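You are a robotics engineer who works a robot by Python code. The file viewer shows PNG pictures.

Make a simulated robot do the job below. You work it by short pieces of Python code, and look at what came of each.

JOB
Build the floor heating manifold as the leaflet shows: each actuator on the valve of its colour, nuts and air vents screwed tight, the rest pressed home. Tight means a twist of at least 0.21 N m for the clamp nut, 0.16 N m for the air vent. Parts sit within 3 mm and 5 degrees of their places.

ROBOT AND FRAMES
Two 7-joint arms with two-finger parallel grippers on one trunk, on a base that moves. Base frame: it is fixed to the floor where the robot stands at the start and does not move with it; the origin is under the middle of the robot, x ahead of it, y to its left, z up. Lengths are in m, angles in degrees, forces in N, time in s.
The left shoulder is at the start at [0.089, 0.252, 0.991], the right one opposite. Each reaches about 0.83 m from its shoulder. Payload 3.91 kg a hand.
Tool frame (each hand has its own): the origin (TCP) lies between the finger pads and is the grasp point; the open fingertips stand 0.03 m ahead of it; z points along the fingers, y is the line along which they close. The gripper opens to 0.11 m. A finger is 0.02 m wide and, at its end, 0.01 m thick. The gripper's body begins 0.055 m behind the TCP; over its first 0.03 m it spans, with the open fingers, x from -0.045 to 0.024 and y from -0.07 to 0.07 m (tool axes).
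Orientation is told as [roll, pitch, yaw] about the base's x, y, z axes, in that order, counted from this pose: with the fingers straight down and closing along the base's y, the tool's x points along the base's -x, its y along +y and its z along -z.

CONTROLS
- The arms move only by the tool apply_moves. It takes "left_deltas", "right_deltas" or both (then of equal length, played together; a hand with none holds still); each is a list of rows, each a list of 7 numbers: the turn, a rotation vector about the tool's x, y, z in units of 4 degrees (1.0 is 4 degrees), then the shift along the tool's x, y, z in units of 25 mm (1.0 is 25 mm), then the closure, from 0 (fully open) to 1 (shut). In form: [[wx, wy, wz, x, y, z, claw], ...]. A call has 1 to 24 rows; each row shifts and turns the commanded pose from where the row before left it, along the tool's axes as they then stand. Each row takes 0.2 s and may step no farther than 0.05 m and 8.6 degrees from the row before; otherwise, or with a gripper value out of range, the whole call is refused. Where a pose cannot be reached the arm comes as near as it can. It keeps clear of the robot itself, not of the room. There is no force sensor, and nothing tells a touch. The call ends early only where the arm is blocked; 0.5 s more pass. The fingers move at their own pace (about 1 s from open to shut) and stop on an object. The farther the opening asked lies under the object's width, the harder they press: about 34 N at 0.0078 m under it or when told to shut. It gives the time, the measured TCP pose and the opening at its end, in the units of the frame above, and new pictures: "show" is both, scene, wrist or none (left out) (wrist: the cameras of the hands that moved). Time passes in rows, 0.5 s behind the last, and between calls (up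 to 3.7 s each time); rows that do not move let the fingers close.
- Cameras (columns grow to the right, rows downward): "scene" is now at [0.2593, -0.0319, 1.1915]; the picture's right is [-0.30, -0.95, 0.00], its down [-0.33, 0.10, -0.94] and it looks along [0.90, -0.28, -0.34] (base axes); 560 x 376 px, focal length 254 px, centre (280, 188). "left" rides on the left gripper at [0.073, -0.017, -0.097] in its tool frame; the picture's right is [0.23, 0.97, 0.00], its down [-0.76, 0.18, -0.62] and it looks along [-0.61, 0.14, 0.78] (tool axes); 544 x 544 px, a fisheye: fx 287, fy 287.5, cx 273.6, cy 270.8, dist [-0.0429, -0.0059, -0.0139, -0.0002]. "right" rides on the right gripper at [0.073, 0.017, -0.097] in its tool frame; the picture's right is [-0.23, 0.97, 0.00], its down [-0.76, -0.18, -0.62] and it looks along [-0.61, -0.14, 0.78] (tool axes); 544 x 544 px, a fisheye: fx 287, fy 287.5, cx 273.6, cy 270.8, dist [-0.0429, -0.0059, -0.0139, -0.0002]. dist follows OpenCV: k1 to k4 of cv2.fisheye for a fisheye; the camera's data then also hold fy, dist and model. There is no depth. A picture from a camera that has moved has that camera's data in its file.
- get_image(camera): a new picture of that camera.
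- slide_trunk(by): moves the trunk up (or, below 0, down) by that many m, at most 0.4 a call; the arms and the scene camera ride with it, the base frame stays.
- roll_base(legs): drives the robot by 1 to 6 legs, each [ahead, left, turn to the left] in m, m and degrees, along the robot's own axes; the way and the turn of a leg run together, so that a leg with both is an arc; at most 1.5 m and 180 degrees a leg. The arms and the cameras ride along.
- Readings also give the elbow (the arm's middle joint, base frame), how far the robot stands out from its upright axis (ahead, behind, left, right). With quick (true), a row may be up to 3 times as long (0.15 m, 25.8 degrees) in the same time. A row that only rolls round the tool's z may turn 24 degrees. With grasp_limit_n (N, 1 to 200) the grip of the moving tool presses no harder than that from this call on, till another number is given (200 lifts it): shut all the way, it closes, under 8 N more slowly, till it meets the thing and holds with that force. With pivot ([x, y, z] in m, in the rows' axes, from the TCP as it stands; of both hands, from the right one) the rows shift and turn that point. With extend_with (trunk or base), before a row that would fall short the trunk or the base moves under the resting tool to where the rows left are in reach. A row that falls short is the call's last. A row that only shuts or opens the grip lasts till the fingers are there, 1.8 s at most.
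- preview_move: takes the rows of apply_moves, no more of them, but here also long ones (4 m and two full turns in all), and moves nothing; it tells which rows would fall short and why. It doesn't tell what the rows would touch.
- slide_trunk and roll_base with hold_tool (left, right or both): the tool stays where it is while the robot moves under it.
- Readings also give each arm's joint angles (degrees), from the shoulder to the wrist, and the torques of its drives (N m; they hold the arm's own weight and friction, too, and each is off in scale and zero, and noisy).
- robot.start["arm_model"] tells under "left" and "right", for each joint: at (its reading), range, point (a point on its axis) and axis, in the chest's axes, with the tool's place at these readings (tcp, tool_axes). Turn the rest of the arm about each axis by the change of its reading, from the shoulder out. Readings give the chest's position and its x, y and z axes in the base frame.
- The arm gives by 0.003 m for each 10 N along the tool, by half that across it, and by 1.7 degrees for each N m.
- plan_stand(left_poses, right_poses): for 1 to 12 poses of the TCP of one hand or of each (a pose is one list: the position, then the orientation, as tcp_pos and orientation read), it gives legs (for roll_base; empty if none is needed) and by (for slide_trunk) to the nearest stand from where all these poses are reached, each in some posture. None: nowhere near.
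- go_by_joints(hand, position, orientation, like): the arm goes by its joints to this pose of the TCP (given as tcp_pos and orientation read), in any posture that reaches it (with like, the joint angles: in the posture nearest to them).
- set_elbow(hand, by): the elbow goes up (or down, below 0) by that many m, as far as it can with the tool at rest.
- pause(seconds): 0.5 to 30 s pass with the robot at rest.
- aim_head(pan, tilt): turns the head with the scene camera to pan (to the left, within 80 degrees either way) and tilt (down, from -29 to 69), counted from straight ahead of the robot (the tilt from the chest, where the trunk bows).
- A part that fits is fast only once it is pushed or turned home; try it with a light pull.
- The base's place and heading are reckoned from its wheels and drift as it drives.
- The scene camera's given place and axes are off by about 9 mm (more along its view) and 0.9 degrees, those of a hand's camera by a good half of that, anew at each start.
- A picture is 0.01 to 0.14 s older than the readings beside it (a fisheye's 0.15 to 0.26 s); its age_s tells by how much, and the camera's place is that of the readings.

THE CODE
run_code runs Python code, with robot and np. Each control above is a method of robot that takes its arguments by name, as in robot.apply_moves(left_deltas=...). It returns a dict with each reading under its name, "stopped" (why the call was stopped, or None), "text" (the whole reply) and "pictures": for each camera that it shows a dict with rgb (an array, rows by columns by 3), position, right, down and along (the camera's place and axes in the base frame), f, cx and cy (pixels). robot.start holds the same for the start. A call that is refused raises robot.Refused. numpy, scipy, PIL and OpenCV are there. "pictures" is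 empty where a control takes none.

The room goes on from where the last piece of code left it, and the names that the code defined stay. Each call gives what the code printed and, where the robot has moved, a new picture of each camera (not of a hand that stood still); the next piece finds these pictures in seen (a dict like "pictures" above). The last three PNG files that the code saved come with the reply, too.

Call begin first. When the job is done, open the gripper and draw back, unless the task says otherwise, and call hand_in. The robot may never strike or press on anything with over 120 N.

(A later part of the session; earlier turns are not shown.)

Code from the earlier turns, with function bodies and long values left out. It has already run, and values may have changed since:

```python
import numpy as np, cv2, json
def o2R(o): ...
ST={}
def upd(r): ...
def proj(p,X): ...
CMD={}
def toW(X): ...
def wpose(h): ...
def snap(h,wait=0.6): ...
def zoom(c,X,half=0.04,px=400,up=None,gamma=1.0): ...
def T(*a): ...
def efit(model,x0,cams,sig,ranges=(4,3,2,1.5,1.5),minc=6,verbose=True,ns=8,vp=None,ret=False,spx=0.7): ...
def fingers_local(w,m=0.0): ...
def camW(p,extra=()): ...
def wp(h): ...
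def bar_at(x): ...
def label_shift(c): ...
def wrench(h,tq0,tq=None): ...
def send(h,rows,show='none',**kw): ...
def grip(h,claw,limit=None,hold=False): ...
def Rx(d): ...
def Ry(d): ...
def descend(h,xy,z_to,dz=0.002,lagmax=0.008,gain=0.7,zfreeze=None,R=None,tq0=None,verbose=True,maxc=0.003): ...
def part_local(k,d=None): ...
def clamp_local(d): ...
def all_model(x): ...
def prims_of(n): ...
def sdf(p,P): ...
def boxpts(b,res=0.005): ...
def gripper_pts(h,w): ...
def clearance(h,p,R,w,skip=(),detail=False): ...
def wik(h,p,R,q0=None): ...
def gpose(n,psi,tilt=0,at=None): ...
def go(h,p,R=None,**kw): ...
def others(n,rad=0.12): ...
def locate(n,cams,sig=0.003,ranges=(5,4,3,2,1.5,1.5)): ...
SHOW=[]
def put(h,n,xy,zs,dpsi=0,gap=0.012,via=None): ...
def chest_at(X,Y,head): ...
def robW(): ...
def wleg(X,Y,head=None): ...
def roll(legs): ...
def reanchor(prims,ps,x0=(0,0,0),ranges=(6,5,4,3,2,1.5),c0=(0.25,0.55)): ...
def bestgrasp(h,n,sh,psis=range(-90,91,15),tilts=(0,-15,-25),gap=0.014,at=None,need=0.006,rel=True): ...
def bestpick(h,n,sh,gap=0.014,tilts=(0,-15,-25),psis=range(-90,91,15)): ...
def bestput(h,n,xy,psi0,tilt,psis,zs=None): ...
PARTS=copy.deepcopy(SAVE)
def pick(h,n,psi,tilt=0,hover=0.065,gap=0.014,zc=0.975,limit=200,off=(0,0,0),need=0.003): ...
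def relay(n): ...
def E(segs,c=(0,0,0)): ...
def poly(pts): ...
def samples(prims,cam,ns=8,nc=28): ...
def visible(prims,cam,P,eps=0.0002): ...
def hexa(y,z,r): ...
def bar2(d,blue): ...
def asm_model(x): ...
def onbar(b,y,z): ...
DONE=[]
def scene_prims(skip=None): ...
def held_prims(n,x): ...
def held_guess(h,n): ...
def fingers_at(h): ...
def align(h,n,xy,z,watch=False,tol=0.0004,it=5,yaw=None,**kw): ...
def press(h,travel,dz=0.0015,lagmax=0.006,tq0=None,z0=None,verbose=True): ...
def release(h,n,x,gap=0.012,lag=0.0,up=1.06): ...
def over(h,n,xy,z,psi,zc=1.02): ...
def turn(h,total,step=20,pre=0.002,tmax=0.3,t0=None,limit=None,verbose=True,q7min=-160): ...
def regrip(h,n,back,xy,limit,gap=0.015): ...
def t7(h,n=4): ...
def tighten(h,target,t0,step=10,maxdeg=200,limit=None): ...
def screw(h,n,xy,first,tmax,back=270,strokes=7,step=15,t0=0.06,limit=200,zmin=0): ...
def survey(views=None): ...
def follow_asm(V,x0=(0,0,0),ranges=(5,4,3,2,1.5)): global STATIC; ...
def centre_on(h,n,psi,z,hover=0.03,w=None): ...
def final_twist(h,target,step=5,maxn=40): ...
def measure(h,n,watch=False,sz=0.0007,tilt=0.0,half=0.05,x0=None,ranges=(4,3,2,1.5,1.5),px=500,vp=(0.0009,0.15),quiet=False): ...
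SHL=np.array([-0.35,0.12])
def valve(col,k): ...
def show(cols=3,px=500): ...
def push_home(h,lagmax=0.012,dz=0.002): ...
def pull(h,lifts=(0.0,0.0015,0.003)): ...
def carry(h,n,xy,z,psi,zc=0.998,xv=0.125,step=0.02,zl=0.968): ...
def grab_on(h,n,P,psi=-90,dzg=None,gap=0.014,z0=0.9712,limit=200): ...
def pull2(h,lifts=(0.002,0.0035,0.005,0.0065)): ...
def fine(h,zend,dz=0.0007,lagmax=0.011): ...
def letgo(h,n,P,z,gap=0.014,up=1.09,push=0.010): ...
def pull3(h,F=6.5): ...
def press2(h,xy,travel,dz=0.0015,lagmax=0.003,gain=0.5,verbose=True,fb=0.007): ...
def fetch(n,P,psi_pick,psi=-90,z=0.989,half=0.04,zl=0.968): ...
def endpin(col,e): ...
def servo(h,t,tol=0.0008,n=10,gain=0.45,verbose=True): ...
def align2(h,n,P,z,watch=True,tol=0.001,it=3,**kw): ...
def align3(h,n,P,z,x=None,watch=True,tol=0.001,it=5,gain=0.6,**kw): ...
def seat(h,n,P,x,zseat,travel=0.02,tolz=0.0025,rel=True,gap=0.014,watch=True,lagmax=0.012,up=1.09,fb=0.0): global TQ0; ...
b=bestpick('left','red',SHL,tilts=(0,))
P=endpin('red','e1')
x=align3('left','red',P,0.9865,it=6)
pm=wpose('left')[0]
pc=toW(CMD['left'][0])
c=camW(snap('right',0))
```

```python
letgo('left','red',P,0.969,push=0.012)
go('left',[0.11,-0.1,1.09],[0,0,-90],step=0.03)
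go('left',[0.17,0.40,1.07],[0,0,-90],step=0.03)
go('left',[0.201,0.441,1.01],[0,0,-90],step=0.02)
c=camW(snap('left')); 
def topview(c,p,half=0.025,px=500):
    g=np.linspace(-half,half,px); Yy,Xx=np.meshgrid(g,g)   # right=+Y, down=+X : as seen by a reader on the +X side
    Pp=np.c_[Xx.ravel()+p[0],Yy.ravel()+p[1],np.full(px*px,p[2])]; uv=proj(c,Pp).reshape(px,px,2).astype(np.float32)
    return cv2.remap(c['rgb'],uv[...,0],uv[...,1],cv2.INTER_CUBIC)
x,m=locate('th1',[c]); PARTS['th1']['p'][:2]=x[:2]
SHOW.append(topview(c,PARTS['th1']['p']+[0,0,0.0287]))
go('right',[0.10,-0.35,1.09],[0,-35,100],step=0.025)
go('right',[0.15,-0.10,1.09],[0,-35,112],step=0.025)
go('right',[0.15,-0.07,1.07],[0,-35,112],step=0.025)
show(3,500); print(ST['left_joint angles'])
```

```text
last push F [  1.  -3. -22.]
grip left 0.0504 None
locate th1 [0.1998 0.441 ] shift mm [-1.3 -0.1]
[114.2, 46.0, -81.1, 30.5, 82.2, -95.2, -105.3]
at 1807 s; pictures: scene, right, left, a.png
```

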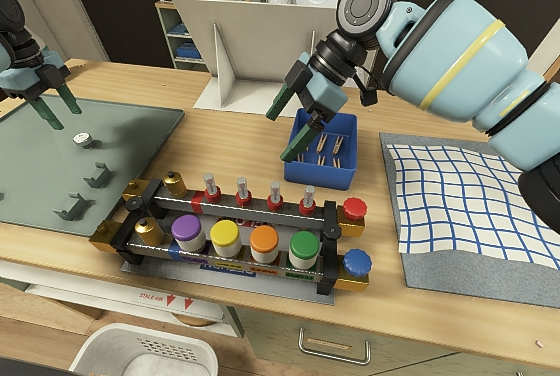

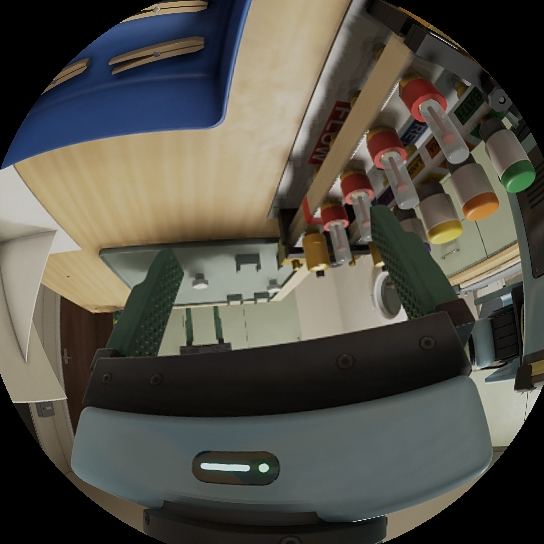

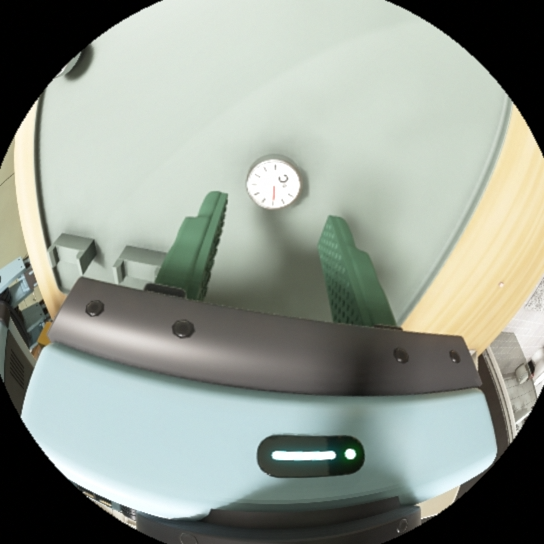

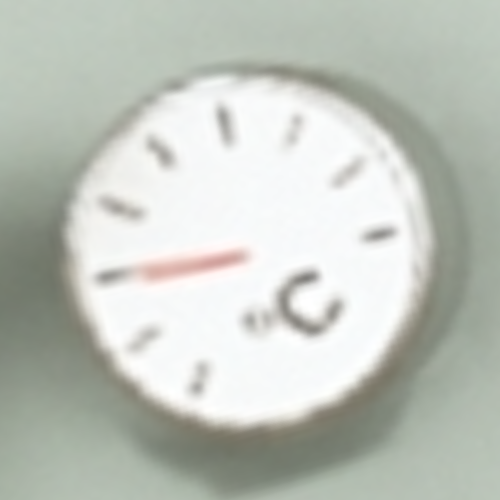

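```python
P=endpin('blue','e2')
pick('left','th1',-51,zc=0.96)
q=PARTS['th1']; R=o2R([0,0,-90])
go('left',[0.12,0.30,0.96+q['dz']],R,step=0.02)
go('left',[0.04,0.29,0.995+q['dz']],R,step=0.02)
go('left',[-0.03,0.27,0.995+q['dz']],R,step=0.02)
over('left','th1',P[:2],0.990,-90,zc=0.995)
x=align3('left','th1',P,0.9865,it=6)
c=camW(snap('left',0)); SHOW.append(topview(c,x[:3]+[0,0,0.0287])); show(4,450)
```

```text
th1 clearance (np.float64(0.06903354910446141), 'static')
locate th1 [0.2003 0.4409] shift mm [ 0.6 -0.1]
at grasp: off mm [ 1.9 -1.5 -0.5]
grip left 0.0361 None
measure th1 [-0.0518  0.2018  0.9914]  in hand mm [ 0.1  0.3 37.9] cam corr [[-0.7, 0.8, 0.8], [3.8, 0.8, -0.5]] [0.07 0.05]
  error mm [ 3.37 -1.79 -4.92] cmd [-0.0484  0.1979  1.0274]
measure th1 [-0.0493  0.2009  0.9881]  in hand mm [-0.8 -1.3 37.4] cam corr [[0.6, 1.7, 0.6], [3.8, 0.8, -0.5]] [0.12 0.03]
  error mm [ 0.9  -0.91 -1.64] cmd [-0.0464  0.1968  1.0244]
measure th1 [-0.0486  0.1997  0.9869]  in hand mm [ 1.3 -1.1 38.7] cam corr [[-0.3, 0.3, 1.3], [3.8, 0.9, -0.5]] [0.08 0.04]
  error mm [ 0.17  0.34 -0.45] cmd [-0.0459  0.1962  1.0235]
at 1825 s; pictures: scene, left, a.png
```

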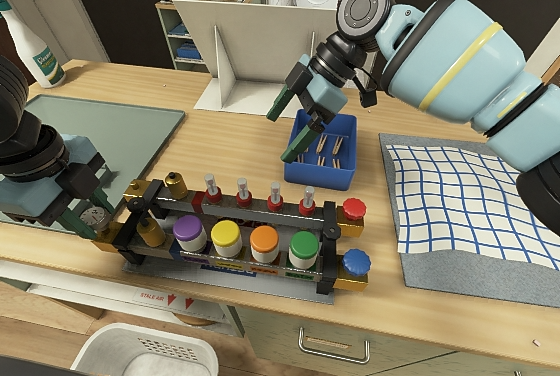

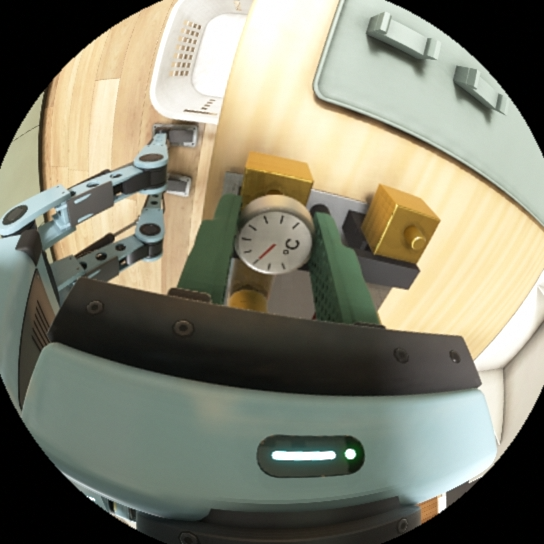

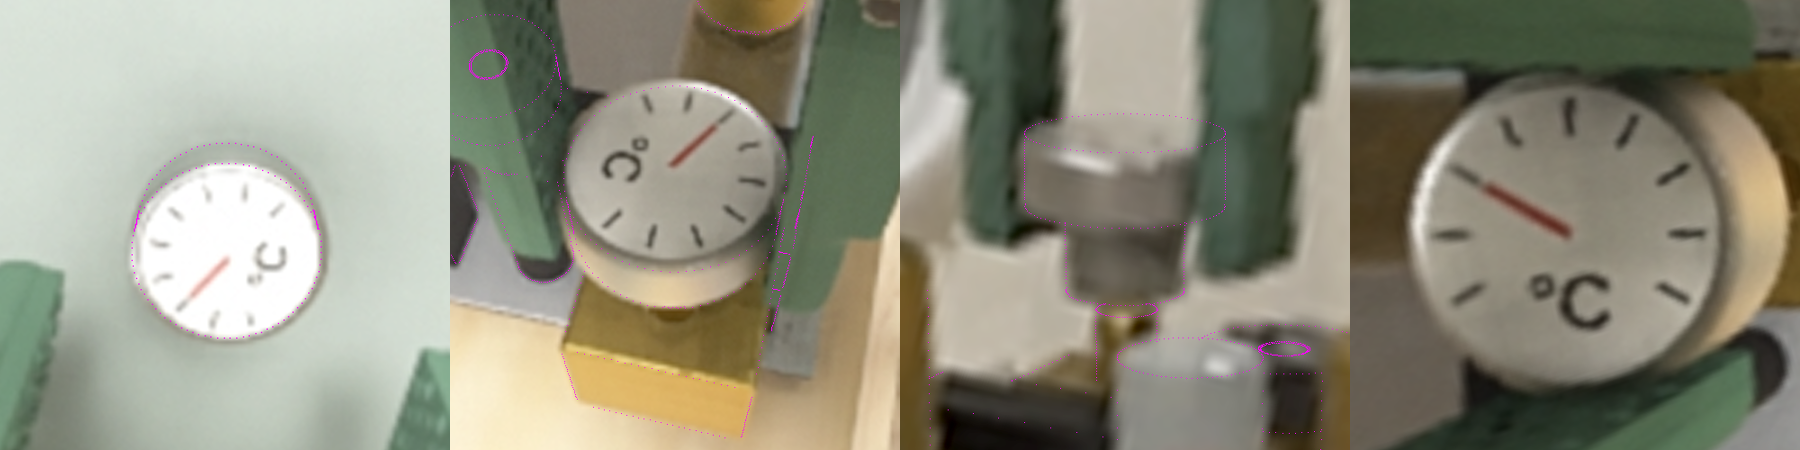

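```python
ok=seat('left','th1',P,x,0.969,travel=0.02,lagmax=0.013)
if ok:
    go('left',[0.01,0.40,1.08],[0,0,-60],step=0.03)
    go('left',[0.008,0.538,1.01],[0,0,-60],step=0.02)
    c=camW(snap('left')); x2,m=locate('th2',[c]); PARTS['th2']['p'][:2]=x2[:2]
    SHOW.append(topview(c,PARTS['th2']['p']+[0,0,0.0287]))
show(3,500)
```

```text
z 1.0209 down 2.2 lag -0.2 exy [-0.2  1.8] F [-0. -0.  1.]
z 1.0189 down 4.2 lag -0.2 exy [-0.  -0.2] F [-0. -1. -0.]
z 1.0174 down 5.7 lag 0.3 exy [0.  1.3] F [ 1. -2.  0.]
z 1.0153 down 7.8 lag 0.2 exy [-1.6  1. ] F [ 1. -3. -1.]
z 1.0149 down 8.2 lag 1.8 exy [-1.6  0.7] F [ 1. -3. -4.]
z 1.0126 down 10.5 lag 1.5 exy [-0.7  1.1] F [ 0. -1. -3.]
z 1.0126 down 10.5 lag 3.5 exy [-0.6  1. ] F [ 0. -1. -8.]
z 1.0109 down 12.2 lag 3.8 exy [-0.8  0.5] F [  0.  -1. -11.]
z 1.0092 down 13.9 lag 4.1 exy [-1.5  1. ] F [  1.  -1. -10.]
base z by arm 0.9718
z 1.0054 lag 2.9 F [  1.  -2. -12.]
z 1.0051 lag 4.6 F [  1.  -2. -16.]
z 1.0050 lag 6.5 F [  2.  -2. -21.]
z 1.0050 lag 8.5 F [  3.  -3. -26.]
z 1.0049 lag 10.4 F [  3.  -3. -30.]
z 1.0057 lag 13.2 F [  3.  -3. -32.]
pull -1.0 [ 0.2  0.1 -0.2] [-0.4  0.2  0.4]
pull +0.5 [ 0.3  0.1 -0.2] [-0.9  0.8  7.7]
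measure th1 [-0.0479  0.201   0.9679]  in hand mm [ 0.7 -0.2 38.3] cam corr [[-0.5, 0.5, 0.8], [3.0, 0.9, -0.2]] [ 0.04 -0.02]
seated True
last push F [  5.  -2. -30.]
grip left 0.05 None
locate th2 [0.0092 0.5383] shift mm [1.1 0.1]
at 1844 s; pictures: scene, left, a.png
```

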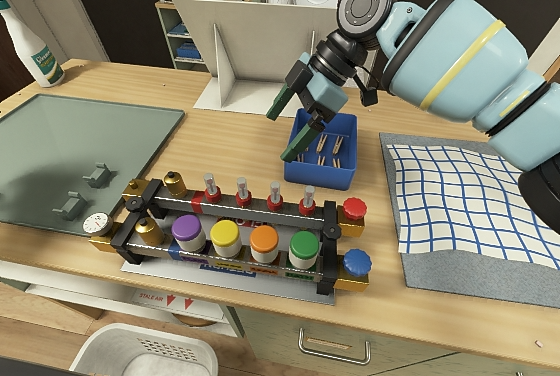

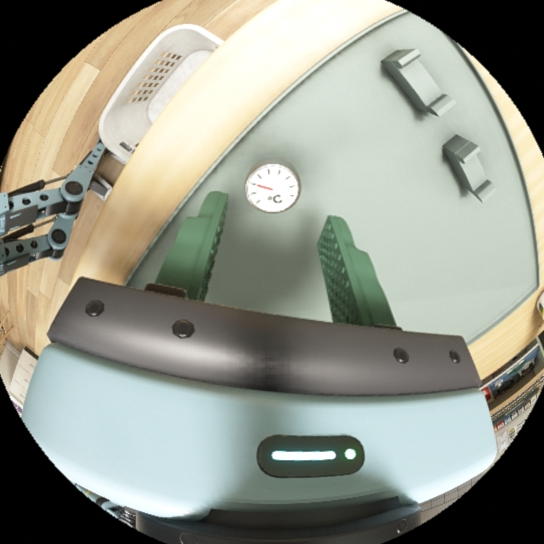

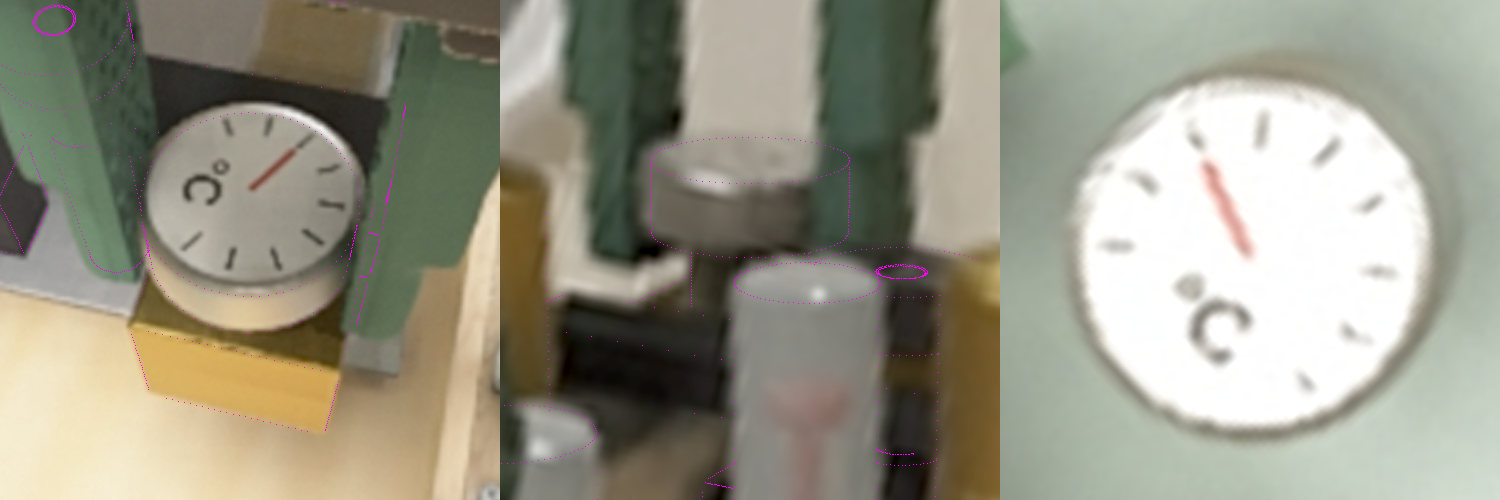

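```python
P=endpin('red','e2')
pick('left','th2',-126,zc=0.965)
q=PARTS['th2']; R=o2R([0,0,-90])
go('left',[0.05,0.29,0.965+q['dz']],R,step=0.02)
over('left','th2',P[:2],0.990,-90,zc=0.995)
x=align3('left','th2',P,0.9865,it=6)
c=camW(snap('left',0)); SHOW.append(topview(c,x[:3]+[0,0,0.0287])); show(4,450)
```

```text
th2 clearance (np.float64(0.0015000000000000612), 'static')
Traceback (most recent call last):
  File "code166", line 2, in <module>
    pick('left','th2',-126,zc=0.965)
    ~~~~^^^^^^^^^^^^^^^^^^^^^^^^^^^^
  File "code81", line 5, in pick
    assert cl[0]>need
           ^^^^^^^^^^
AssertionError
at 1844 s; pictures: none, as the robot has not moved
```

```python
p,R=gpose('th2',-126)
for dz in(0,0.002,0.003,0.004): print(dz,clearance('left',p+[0,0,dz],R,0.051,['th2'],True))
pick('left','th2',-126,zc=0.965,off=np.array([0,0,0.003]))
q=PARTS['th2']; R=o2R([0,0,-90])
go('left',[0.05,0.29,0.965+q['dz']],R,step=0.02)
over('left','th2',P[:2],0.990,-90,zc=0.995)
x=align3('left','th2',P,0.9865,it=6)
c=camW(snap('left',0)); SHOW.append(topview(c,x[:3]+[0,0,0.0287])); show(4,450)
```

```text
0 (np.float64(0.0015000000000000612), 'static')
0.002 (np.float64(0.003500000000000063), 'static')
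0.003 (np.float64(0.004500000000000064), 'static')
0.004 (np.float64(0.005500000000000065), 'static')
th2 clearance (np.float64(0.004500000000000064), 'static')
locate th2 [0.0089 0.5371] shift mm [-0.3 -1.2]
at grasp: off mm [ 0.6  0.9 -1.8]
grip left 0.0358 None
measure th2 [0.0462 0.2029 0.9906]  in hand mm [-1.7 -0.1 40.2] cam corr [[-0.1, 2.1, 1.2], [2.7, 0.7, -1.5]] [0.05 0.09]
  error mm [ 1.7  -2.36 -4.07] cmd [0.0479 0.2016 1.029 ]
measure th2 [0.0466 0.2029 0.9881]  in hand mm [-3.   1.  40.6] cam corr [[-0.4, 2.7, 1.0], [2.7, 0.6, -1.5]] [0.05 0.09]
  error mm [ 1.33 -2.38 -1.63] cmd [0.0489 0.2001 1.0266]
measure th2 [0.0481 0.2009 0.9866]  in hand mm [-1.1 -0.1 40.1] cam corr [[0.4, 1.5, 1.3], [2.7, 0.6, -1.5]] [-0.05  0.08]
  error mm [-0.25 -0.4  -0.14] cmd [0.0497 0.1987 1.0256]
at 1861 s; pictures: scene, left, a.png
```

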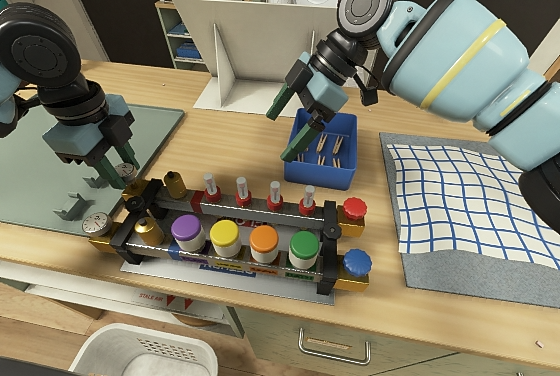

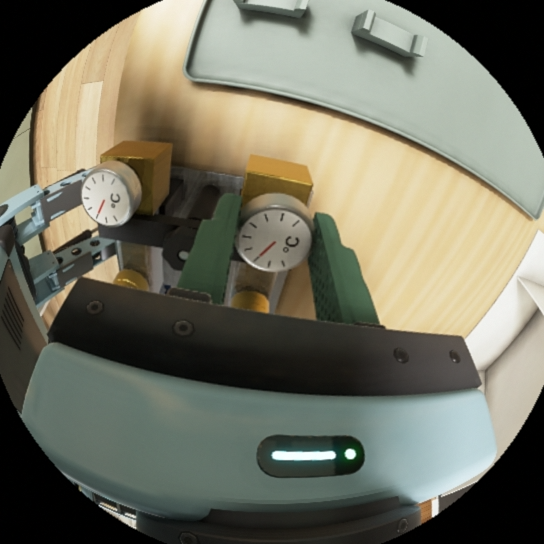

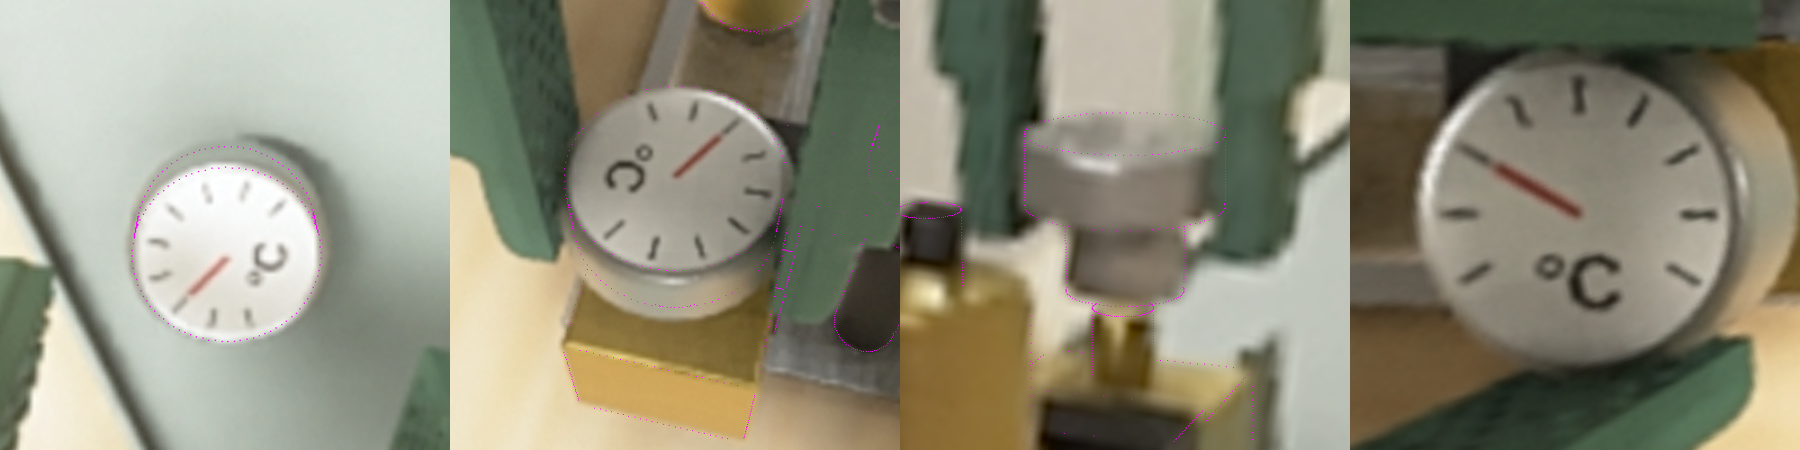

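```python
x=measure('left','th2',True,half=0.04,x0=x+np.array([0,0.002,0,0,0,0]),vp=(0.0015,0.15),ranges=(2,1.5,1.5,1.2))
print((P[:2]-x[:2])*1000); show(2,600)
```

```text
measure th2 [0.0479 0.2031 0.9866]  in hand mm [ 1.3 -0.3 39.9] cam corr [[0.4, 1.1, 1.3], [2.6, 0.6, -1.5]] [-0.    0.08]
[ 0.0273 -2.5711]
at 1862 s; pictures: scene, a.png
```

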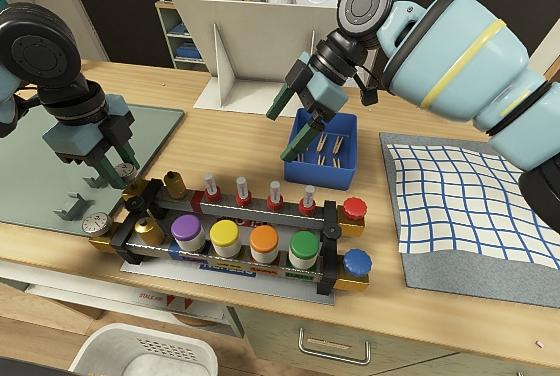

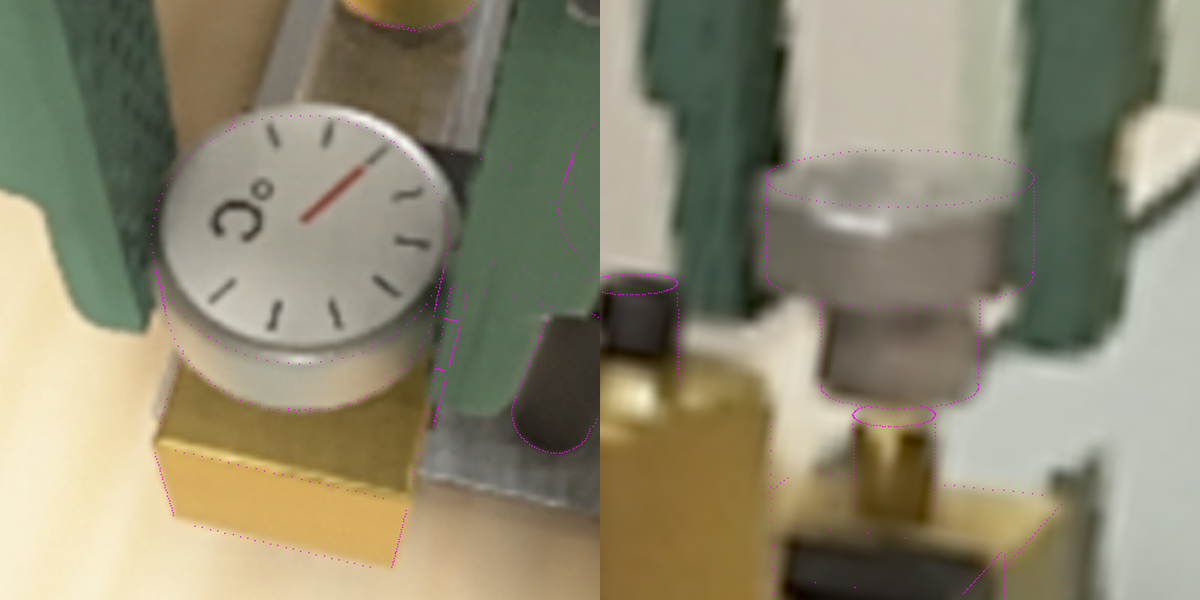

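```python
go('left',toW(CMD['left'][0])+[0,-0.0018,0],n=1)
x=measure('left','th2',True,half=0.04,x0=np.r_[P[:2],0.9866,0,0,0],vp=(0.0015,0.15),ranges=(3,2,1.5,1.2))
print((P[:2]-x[:2])*1000); show(2,600)
```

```text
measure th2 [0.048  0.1996 0.9869]  in hand mm [-0.1  0.4 40.3] cam corr [[-0.9, 1.1, 1.8], [2.6, 0.6, -1.5]] [0.09 0.08]
[-0.1131  0.9253]
at 1863 s; pictures: scene, a.png
```

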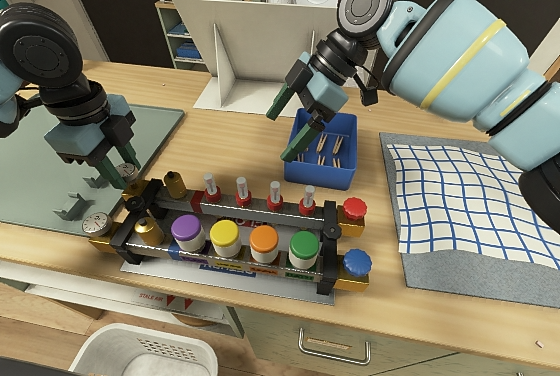

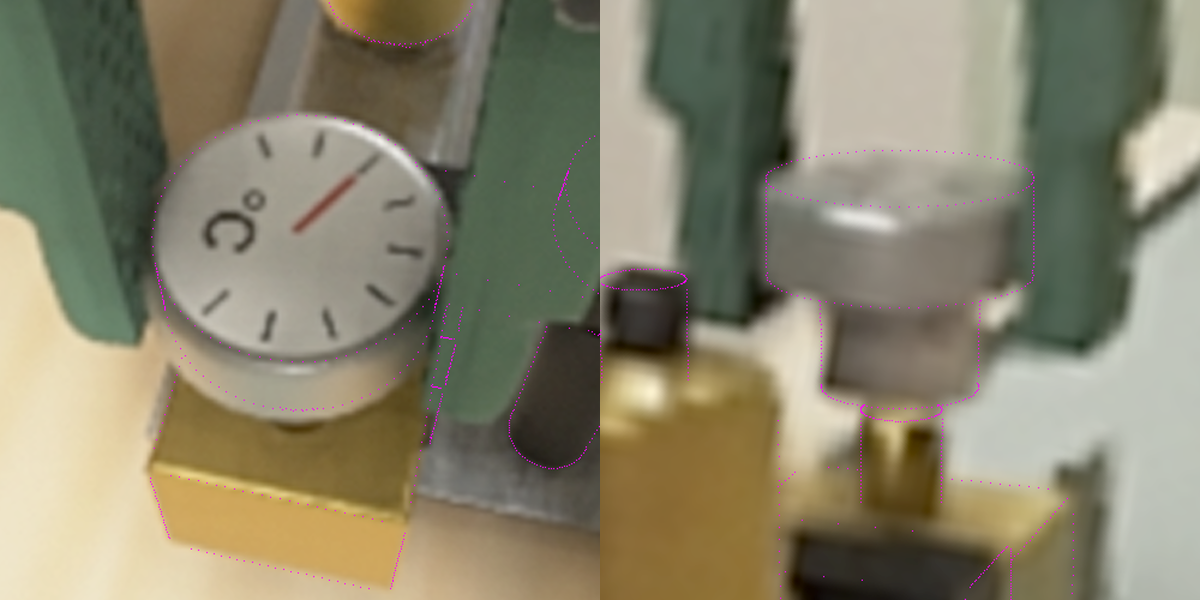

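```python
x[1]=0.2003
ok=seat('left','th2',P,x,0.969,travel=0.02,lagmax=0.013); show(2,500)
```

```text
z 1.0222 down 3.2 lag -1.2 exy [-1.4 -0. ] F [ 1. -0. -1.]
z 1.0204 down 5.0 lag -1.0 exy [-0.7  0.8] F [ 0. -0. -1.]
z 1.0176 down 7.8 lag -1.8 exy [-0.   1.2] F [-0. -1. -1.]
z 1.0175 down 7.9 lag 0.1 exy [-0.5  0.7] F [ 0. -3. -3.]
z 1.0175 down 7.9 lag 2.1 exy [-1.6  1.3] F [ 1. -2. -5.]
z 1.0146 down 10.8 lag 1.2 exy [-0.6 -0.3] F [ 1. -1. -6.]
z 1.0131 down 12.3 lag 1.7 exy [-0.6  1.4] F [ 0. -2. -9.]
z 1.0131 down 12.3 lag 3.7 exy [-0.5 -0. ] F [  1.  -2. -11.]
z 1.0138 down 11.6 lag 6.4 exy [-1.4 -0.8] F [  1.  -2. -14.]
base z by arm 0.9748
z 1.0101 lag 5.5 F [  1.  -2. -11.]
z 1.0089 lag 6.3 F [  2.  -2. -15.]
z 1.0089 lag 8.3 F [  2.  -3. -17.]
z 1.0089 lag 10.3 F [  2.  -3. -22.]
z 1.0088 lag 12.2 F [  2.  -6. -26.]
z 1.0087 lag 14.1 F [  3.  -5. -29.]
pull -1.0 [0.2 0.  0.1] [-1.  -0.4  1.4]
pull +0.5 [0.2 0.  0.1] [-1.   0.1  4.7]
pull +1.3 [0.3 0.  0.1] [ 0.2 -1.6  6.9]
measure th2 [0.0483 0.1991 0.969 ]  in hand mm [-1.1  0.3 40.3] cam corr [[-0.2, 1.2, 0.4], [2.0, 2.0, -1.2]] [0.05 0.06]
seated True
last push F [  1.  -4. -23.]
grip left 0.0501 None
at 1877 s; pictures: scene, left, a.png
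```

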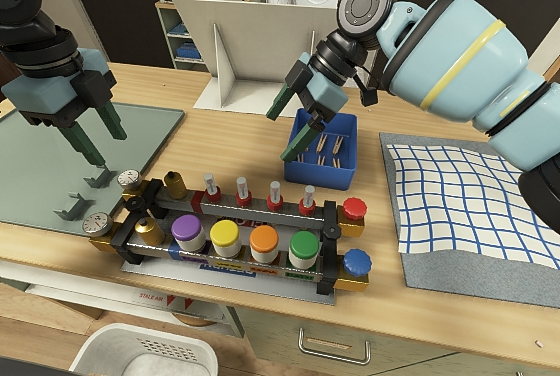

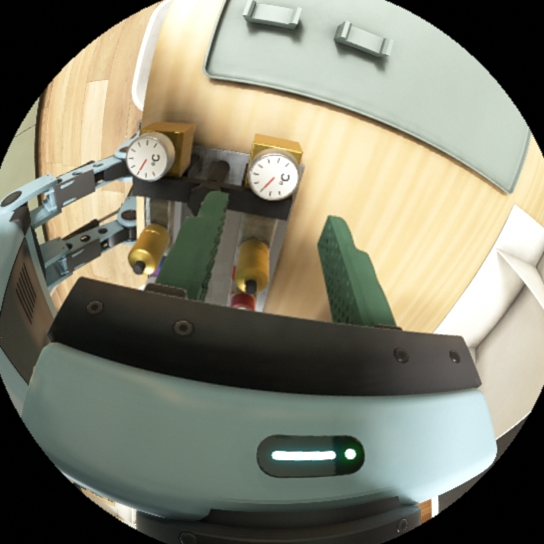

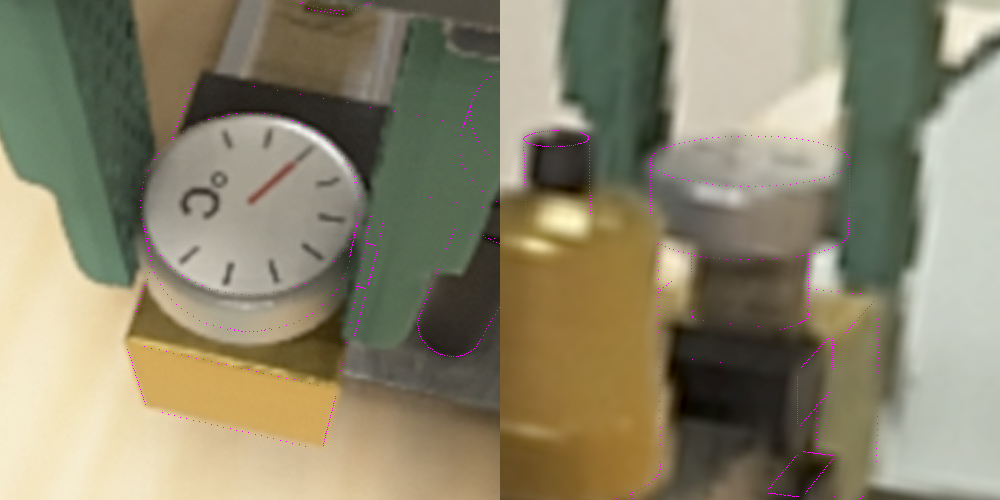

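```python
go('right',[0.15,-0.10,1.10],[0,-35,112],step=0.025)
go('right',[0.10,-0.36,1.10],[0,-35,100],step=0.025)
go('right',[0.0,-0.40,1.04],[0,-35,90],step=0.025)
grip('left',0.0)
V=[]
for p,o in [([0.03,0.19,1.10],[0,0,0]),([0.03,0.07,1.10],[0,0,0]),([0.03,-0.05,1.10],[0,0,-15]),([0.03,-0.16,1.10],[0,0,-15]),
            ([0.15,-0.14,1.10],[0,0,-15]),([0.15,0.0,1.09],[0,0,-15]),([0.15,0.16,1.09],[0,0,0])]:
    go('left',p,o); V.append(snap('left'))
V.append(snap('right',0))
x=follow_asm(V[:7],ranges=(4,3,2,1.5)); print(x)
for v in V[:7]: SHOW.append(v['rgb'])
SHOW.append(V[7]['rgb']); show(4,480)
```

```text
grip left 0.1098 None
efit n 4755 med px 0.65
efit n 5273 med px 0.41
anchor [-0.0006  0.0008  0.0277  0.0002] 
 [[-0.04  0.04 -0.35  0.35  0.03  0.26]
 [-0.33  0.68  0.46  0.15  0.14  0.02]
 [-0.32 -1.14  1.04  0.06  0.11 -0.02]
 [ 0.29 -0.53  1.02 -0.09  0.03 -0.12]
 [ 0.11  0.09 -0.41 -0.03  0.09 -0.14]
 [ 0.83  0.78 -1.07  0.08 -0.02 -0.08]
 [-0.32 -0.03 -0.69  0.22 -0.02 -0.09]]
robot [-0.4028 -0.132  -1.2444]
[-0.0006  0.0008  0.0277  0.0002]
at 1898 s; pictures: scene, right, left, a.png
```

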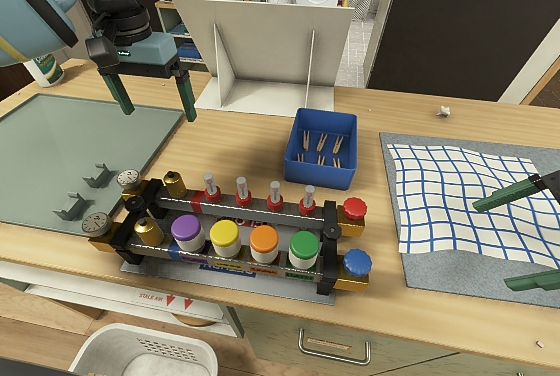

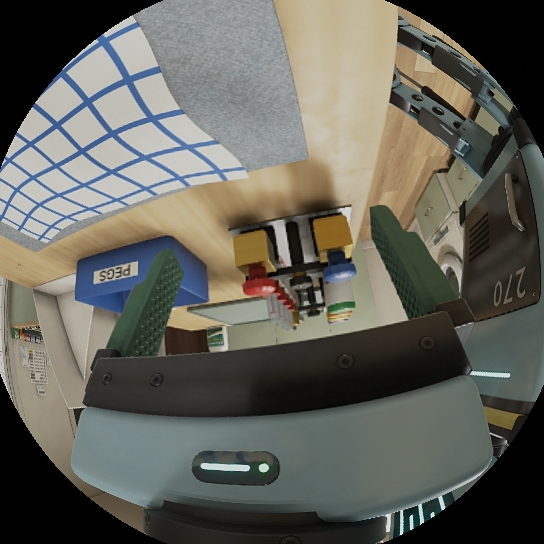

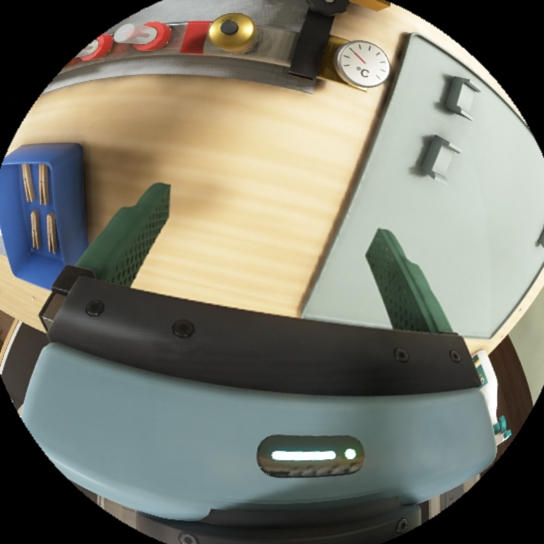

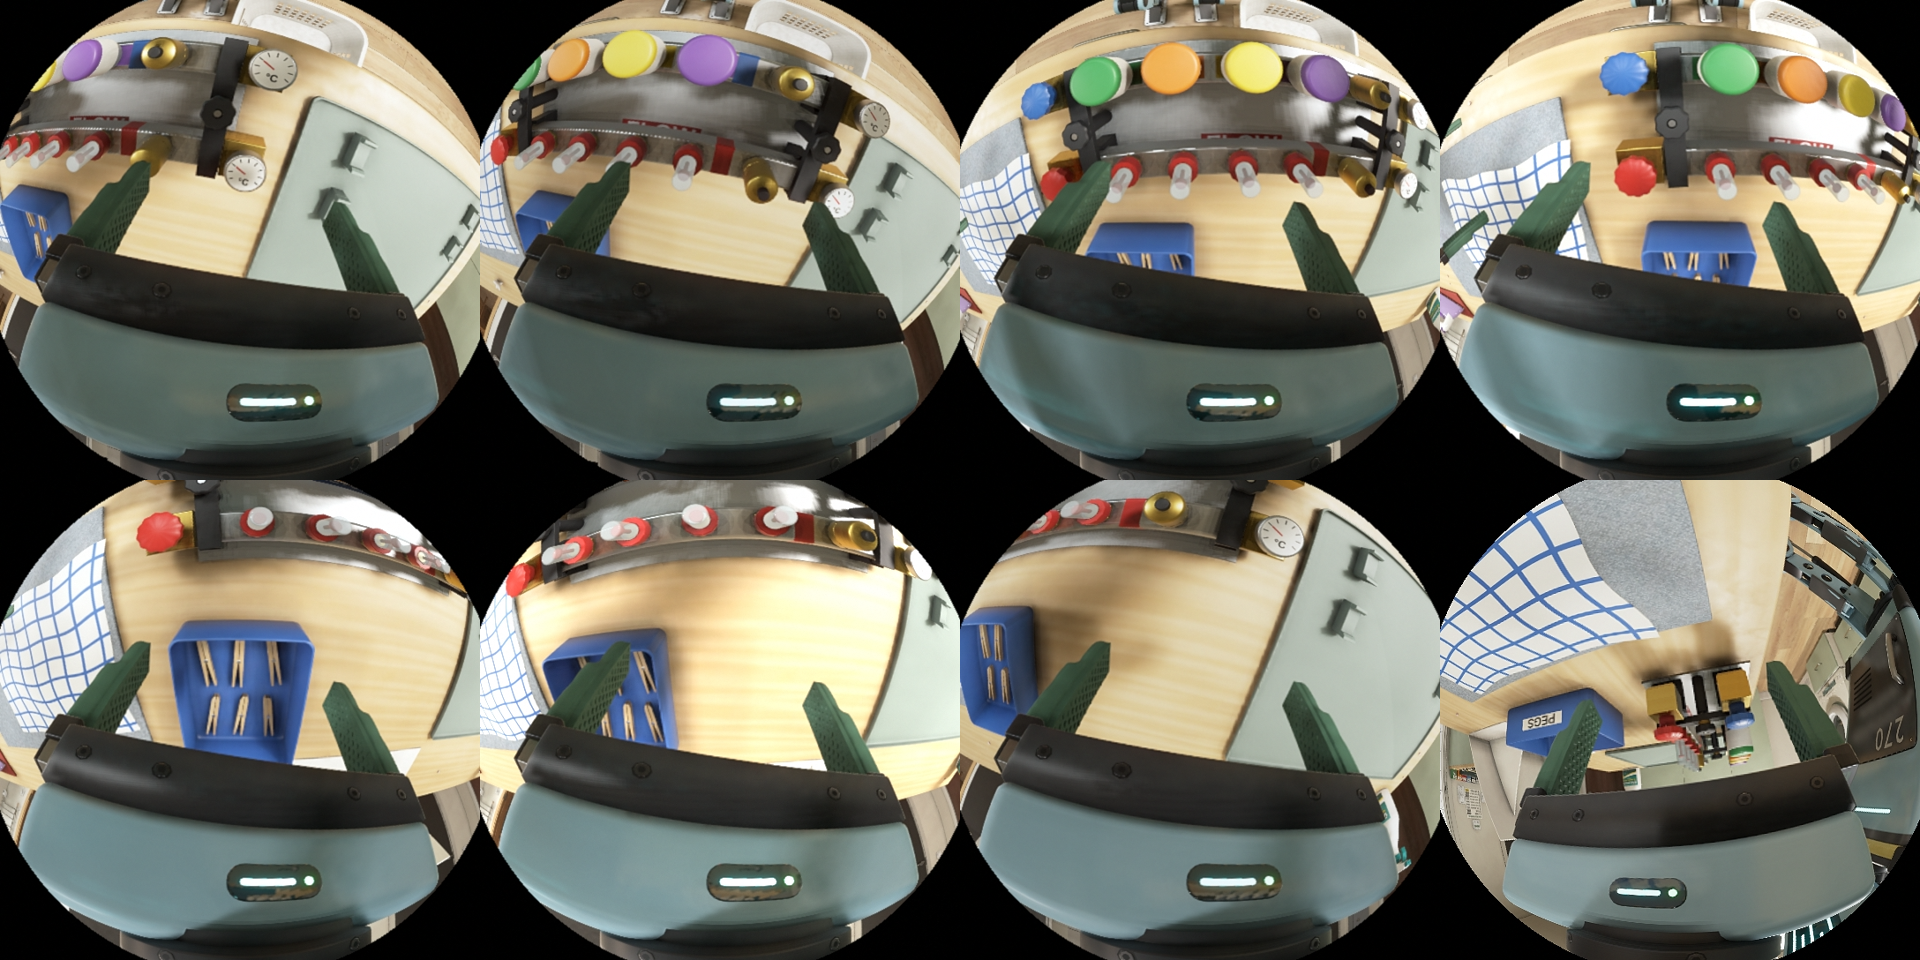

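```python
go('left',[0.06,0.36,1.09],[0,0,-60],step=0.03)
go('left',[0.06,0.36,1.04],[0,-30,-100],step=0.02)
V.append(snap('left'))
cams=[camW(v) for v in V]
_,cs,dv=efit(lambda x:scene_prims(),[0.],cams,[0],vp=(0.0015,0.2),ret=True,ranges=(4,3,2,1.5),verbose=True)
for n in DONE:
    q=PARTS[n]
    if q['k']=='clamp': continue
    near=[c for c in cs if np.linalg.norm(c['position'][:2]-q['p'][:2])<0.3]
    sp=scene_prims(n); g=np.r_[q['p'],0,0,0]
    x=efit(lambda x:sp+held_prims(n,x),g,near,[0.002,0.002,0.002,0,2,2],ranges=(3,2,1.5,1.5),ns=6,verbose=False)
    print('%-5s off mm'%n,((x[:3]-g[:3])*1000).round(1),'tilt',x[4:].round(1),len(near))
SHOW.append(zoom(cs[-1],np.array([0,0.19,0.98]),0.09,800,gamma=0.75)); SHOW.append(zoom(cs[7],np.array([0,-0.19,0.98]),0.09,800,gamma=0.75)); show(2,800)
```

```text
efit n 8828 med px 0.39
nut2  off mm [ 0.3  0.2 -0.6] tilt [-0.9 -1.6] 5
nut1  off mm [-0.3  0.1 -0.2] tilt [-0.5 -1.4] 5
v1    off mm [0.  0.1 0.8] tilt [-0.9  0.2] 7
v2    off mm [-0.4  0.2  0. ] tilt [-0.4  0.4] 7
grn   off mm [ 0.4 -0.2 -1.1] tilt [-0.6 -0.1] 7
ora   off mm [ 0.3  0.2 -0.5] tilt [ 0.1 -0.2] 7
yel   off mm [ 0.3 -0.1 -1.1] tilt [-0.2 -0.3] 7
pur   off mm [ 0.2 -0.1 -0.1] tilt [-0.4 -0.2] 7
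fm1   off mm [-0.2 -0.4  0.2] tilt [-0.6  0. ] 6
fm2   off mm [-0.2 -0.3  0.1] tilt [-0.3  0.2] 7
fm4   off mm [-0.  -0.2  0.1] tilt [-0.3  0. ] 7
fm3   off mm [-0.2 -0.4  0.4] tilt [-0.3  0.2] 7
blue  off mm [0.4 0.6 1.1] tilt [ 0.1 -0.1] 5
red   off mm [ 0.3 -0.2 -0.2] tilt [ 0.2 -0.2] 5
th1   off mm [-0.9  0.5  0.1] tilt [0.5 0. ] 6
th2   off mm [ 0.1 -0.4  0.1] tilt [ 0.5 -0.9] 6
at 1904 s; pictures: scene, left, a.png
```

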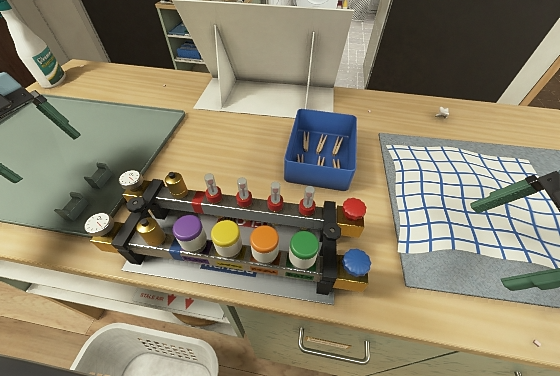

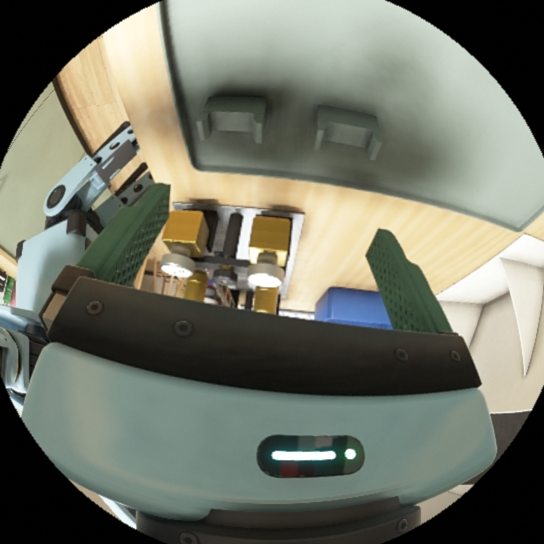

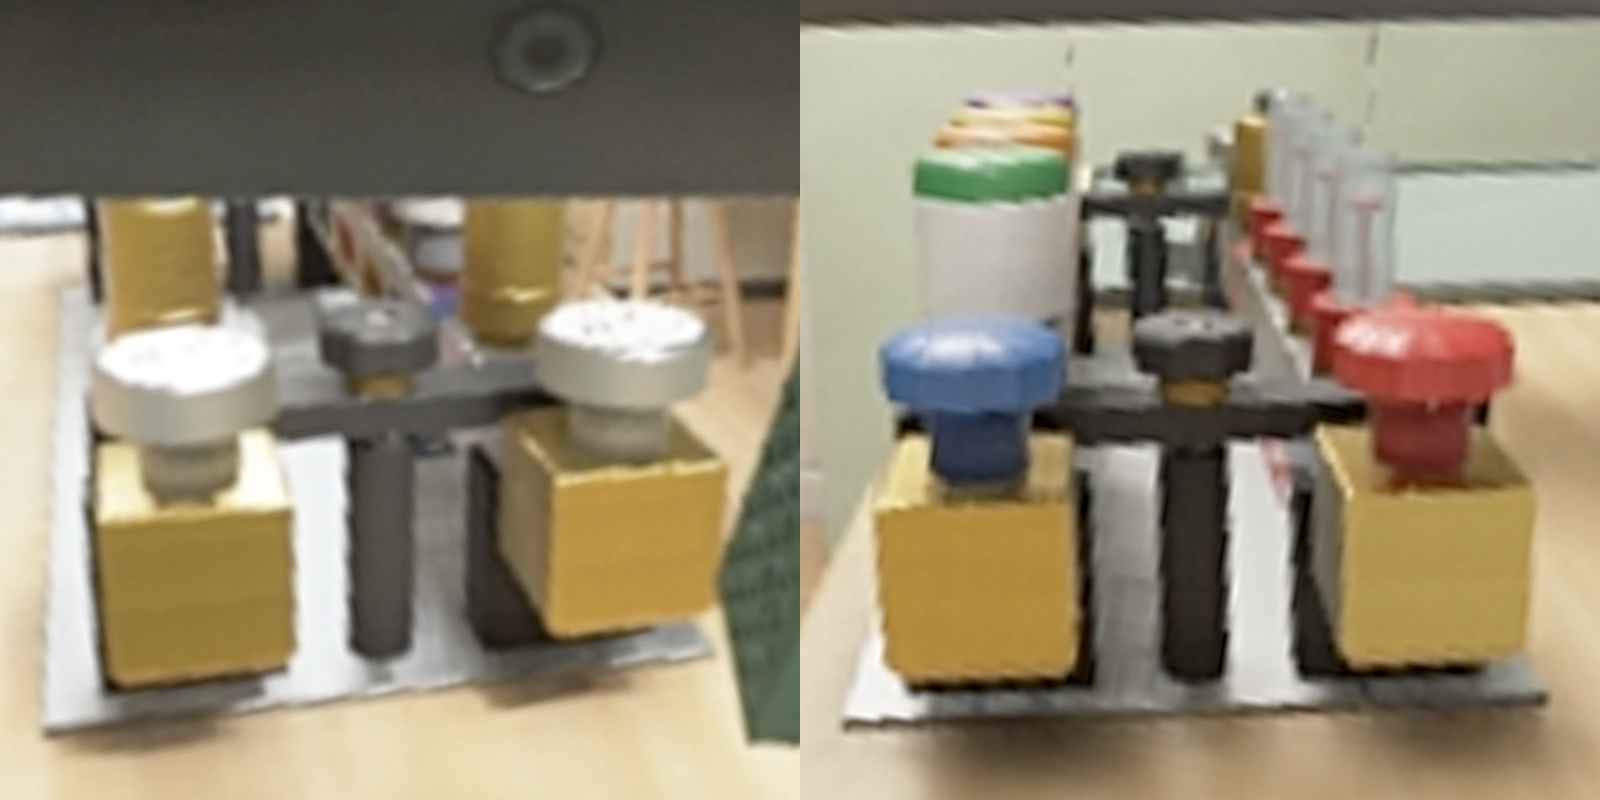

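```python
go('left',[0.04,0.40,1.14],[0,0,-45],step=0.025)
go('right',[0.0,-0.43,1.13],[0,-25,80],step=0.025)
r=upd(robot.pause(seconds=2))
print(wpose('left'),wpose('right'),ST['left_gripper_width'],ST['right_gripper_width'])
```

```text
(array([0.0402, 0.4026, 1.1401]), array([ -0.2   ,  -0.1   , -45.4444])) (array([ 0.0017, -0.43  ,  1.1301]), array([  0.1   , -25.3   ,  79.9556])) 0.1098 0.11
at 1910 s; pictures: scene, right, left
```

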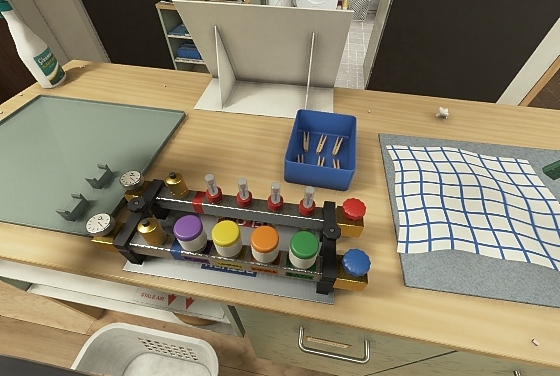

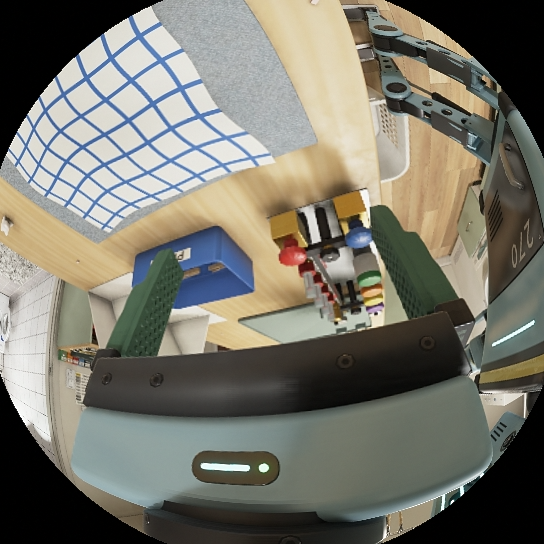

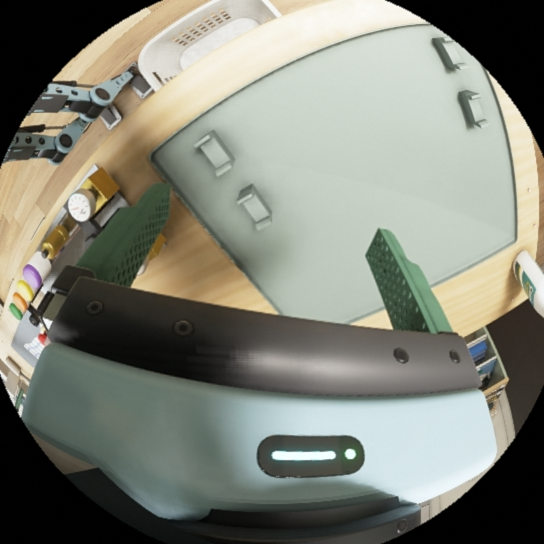

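Request:
hand_in()

```text
Handed in.
```

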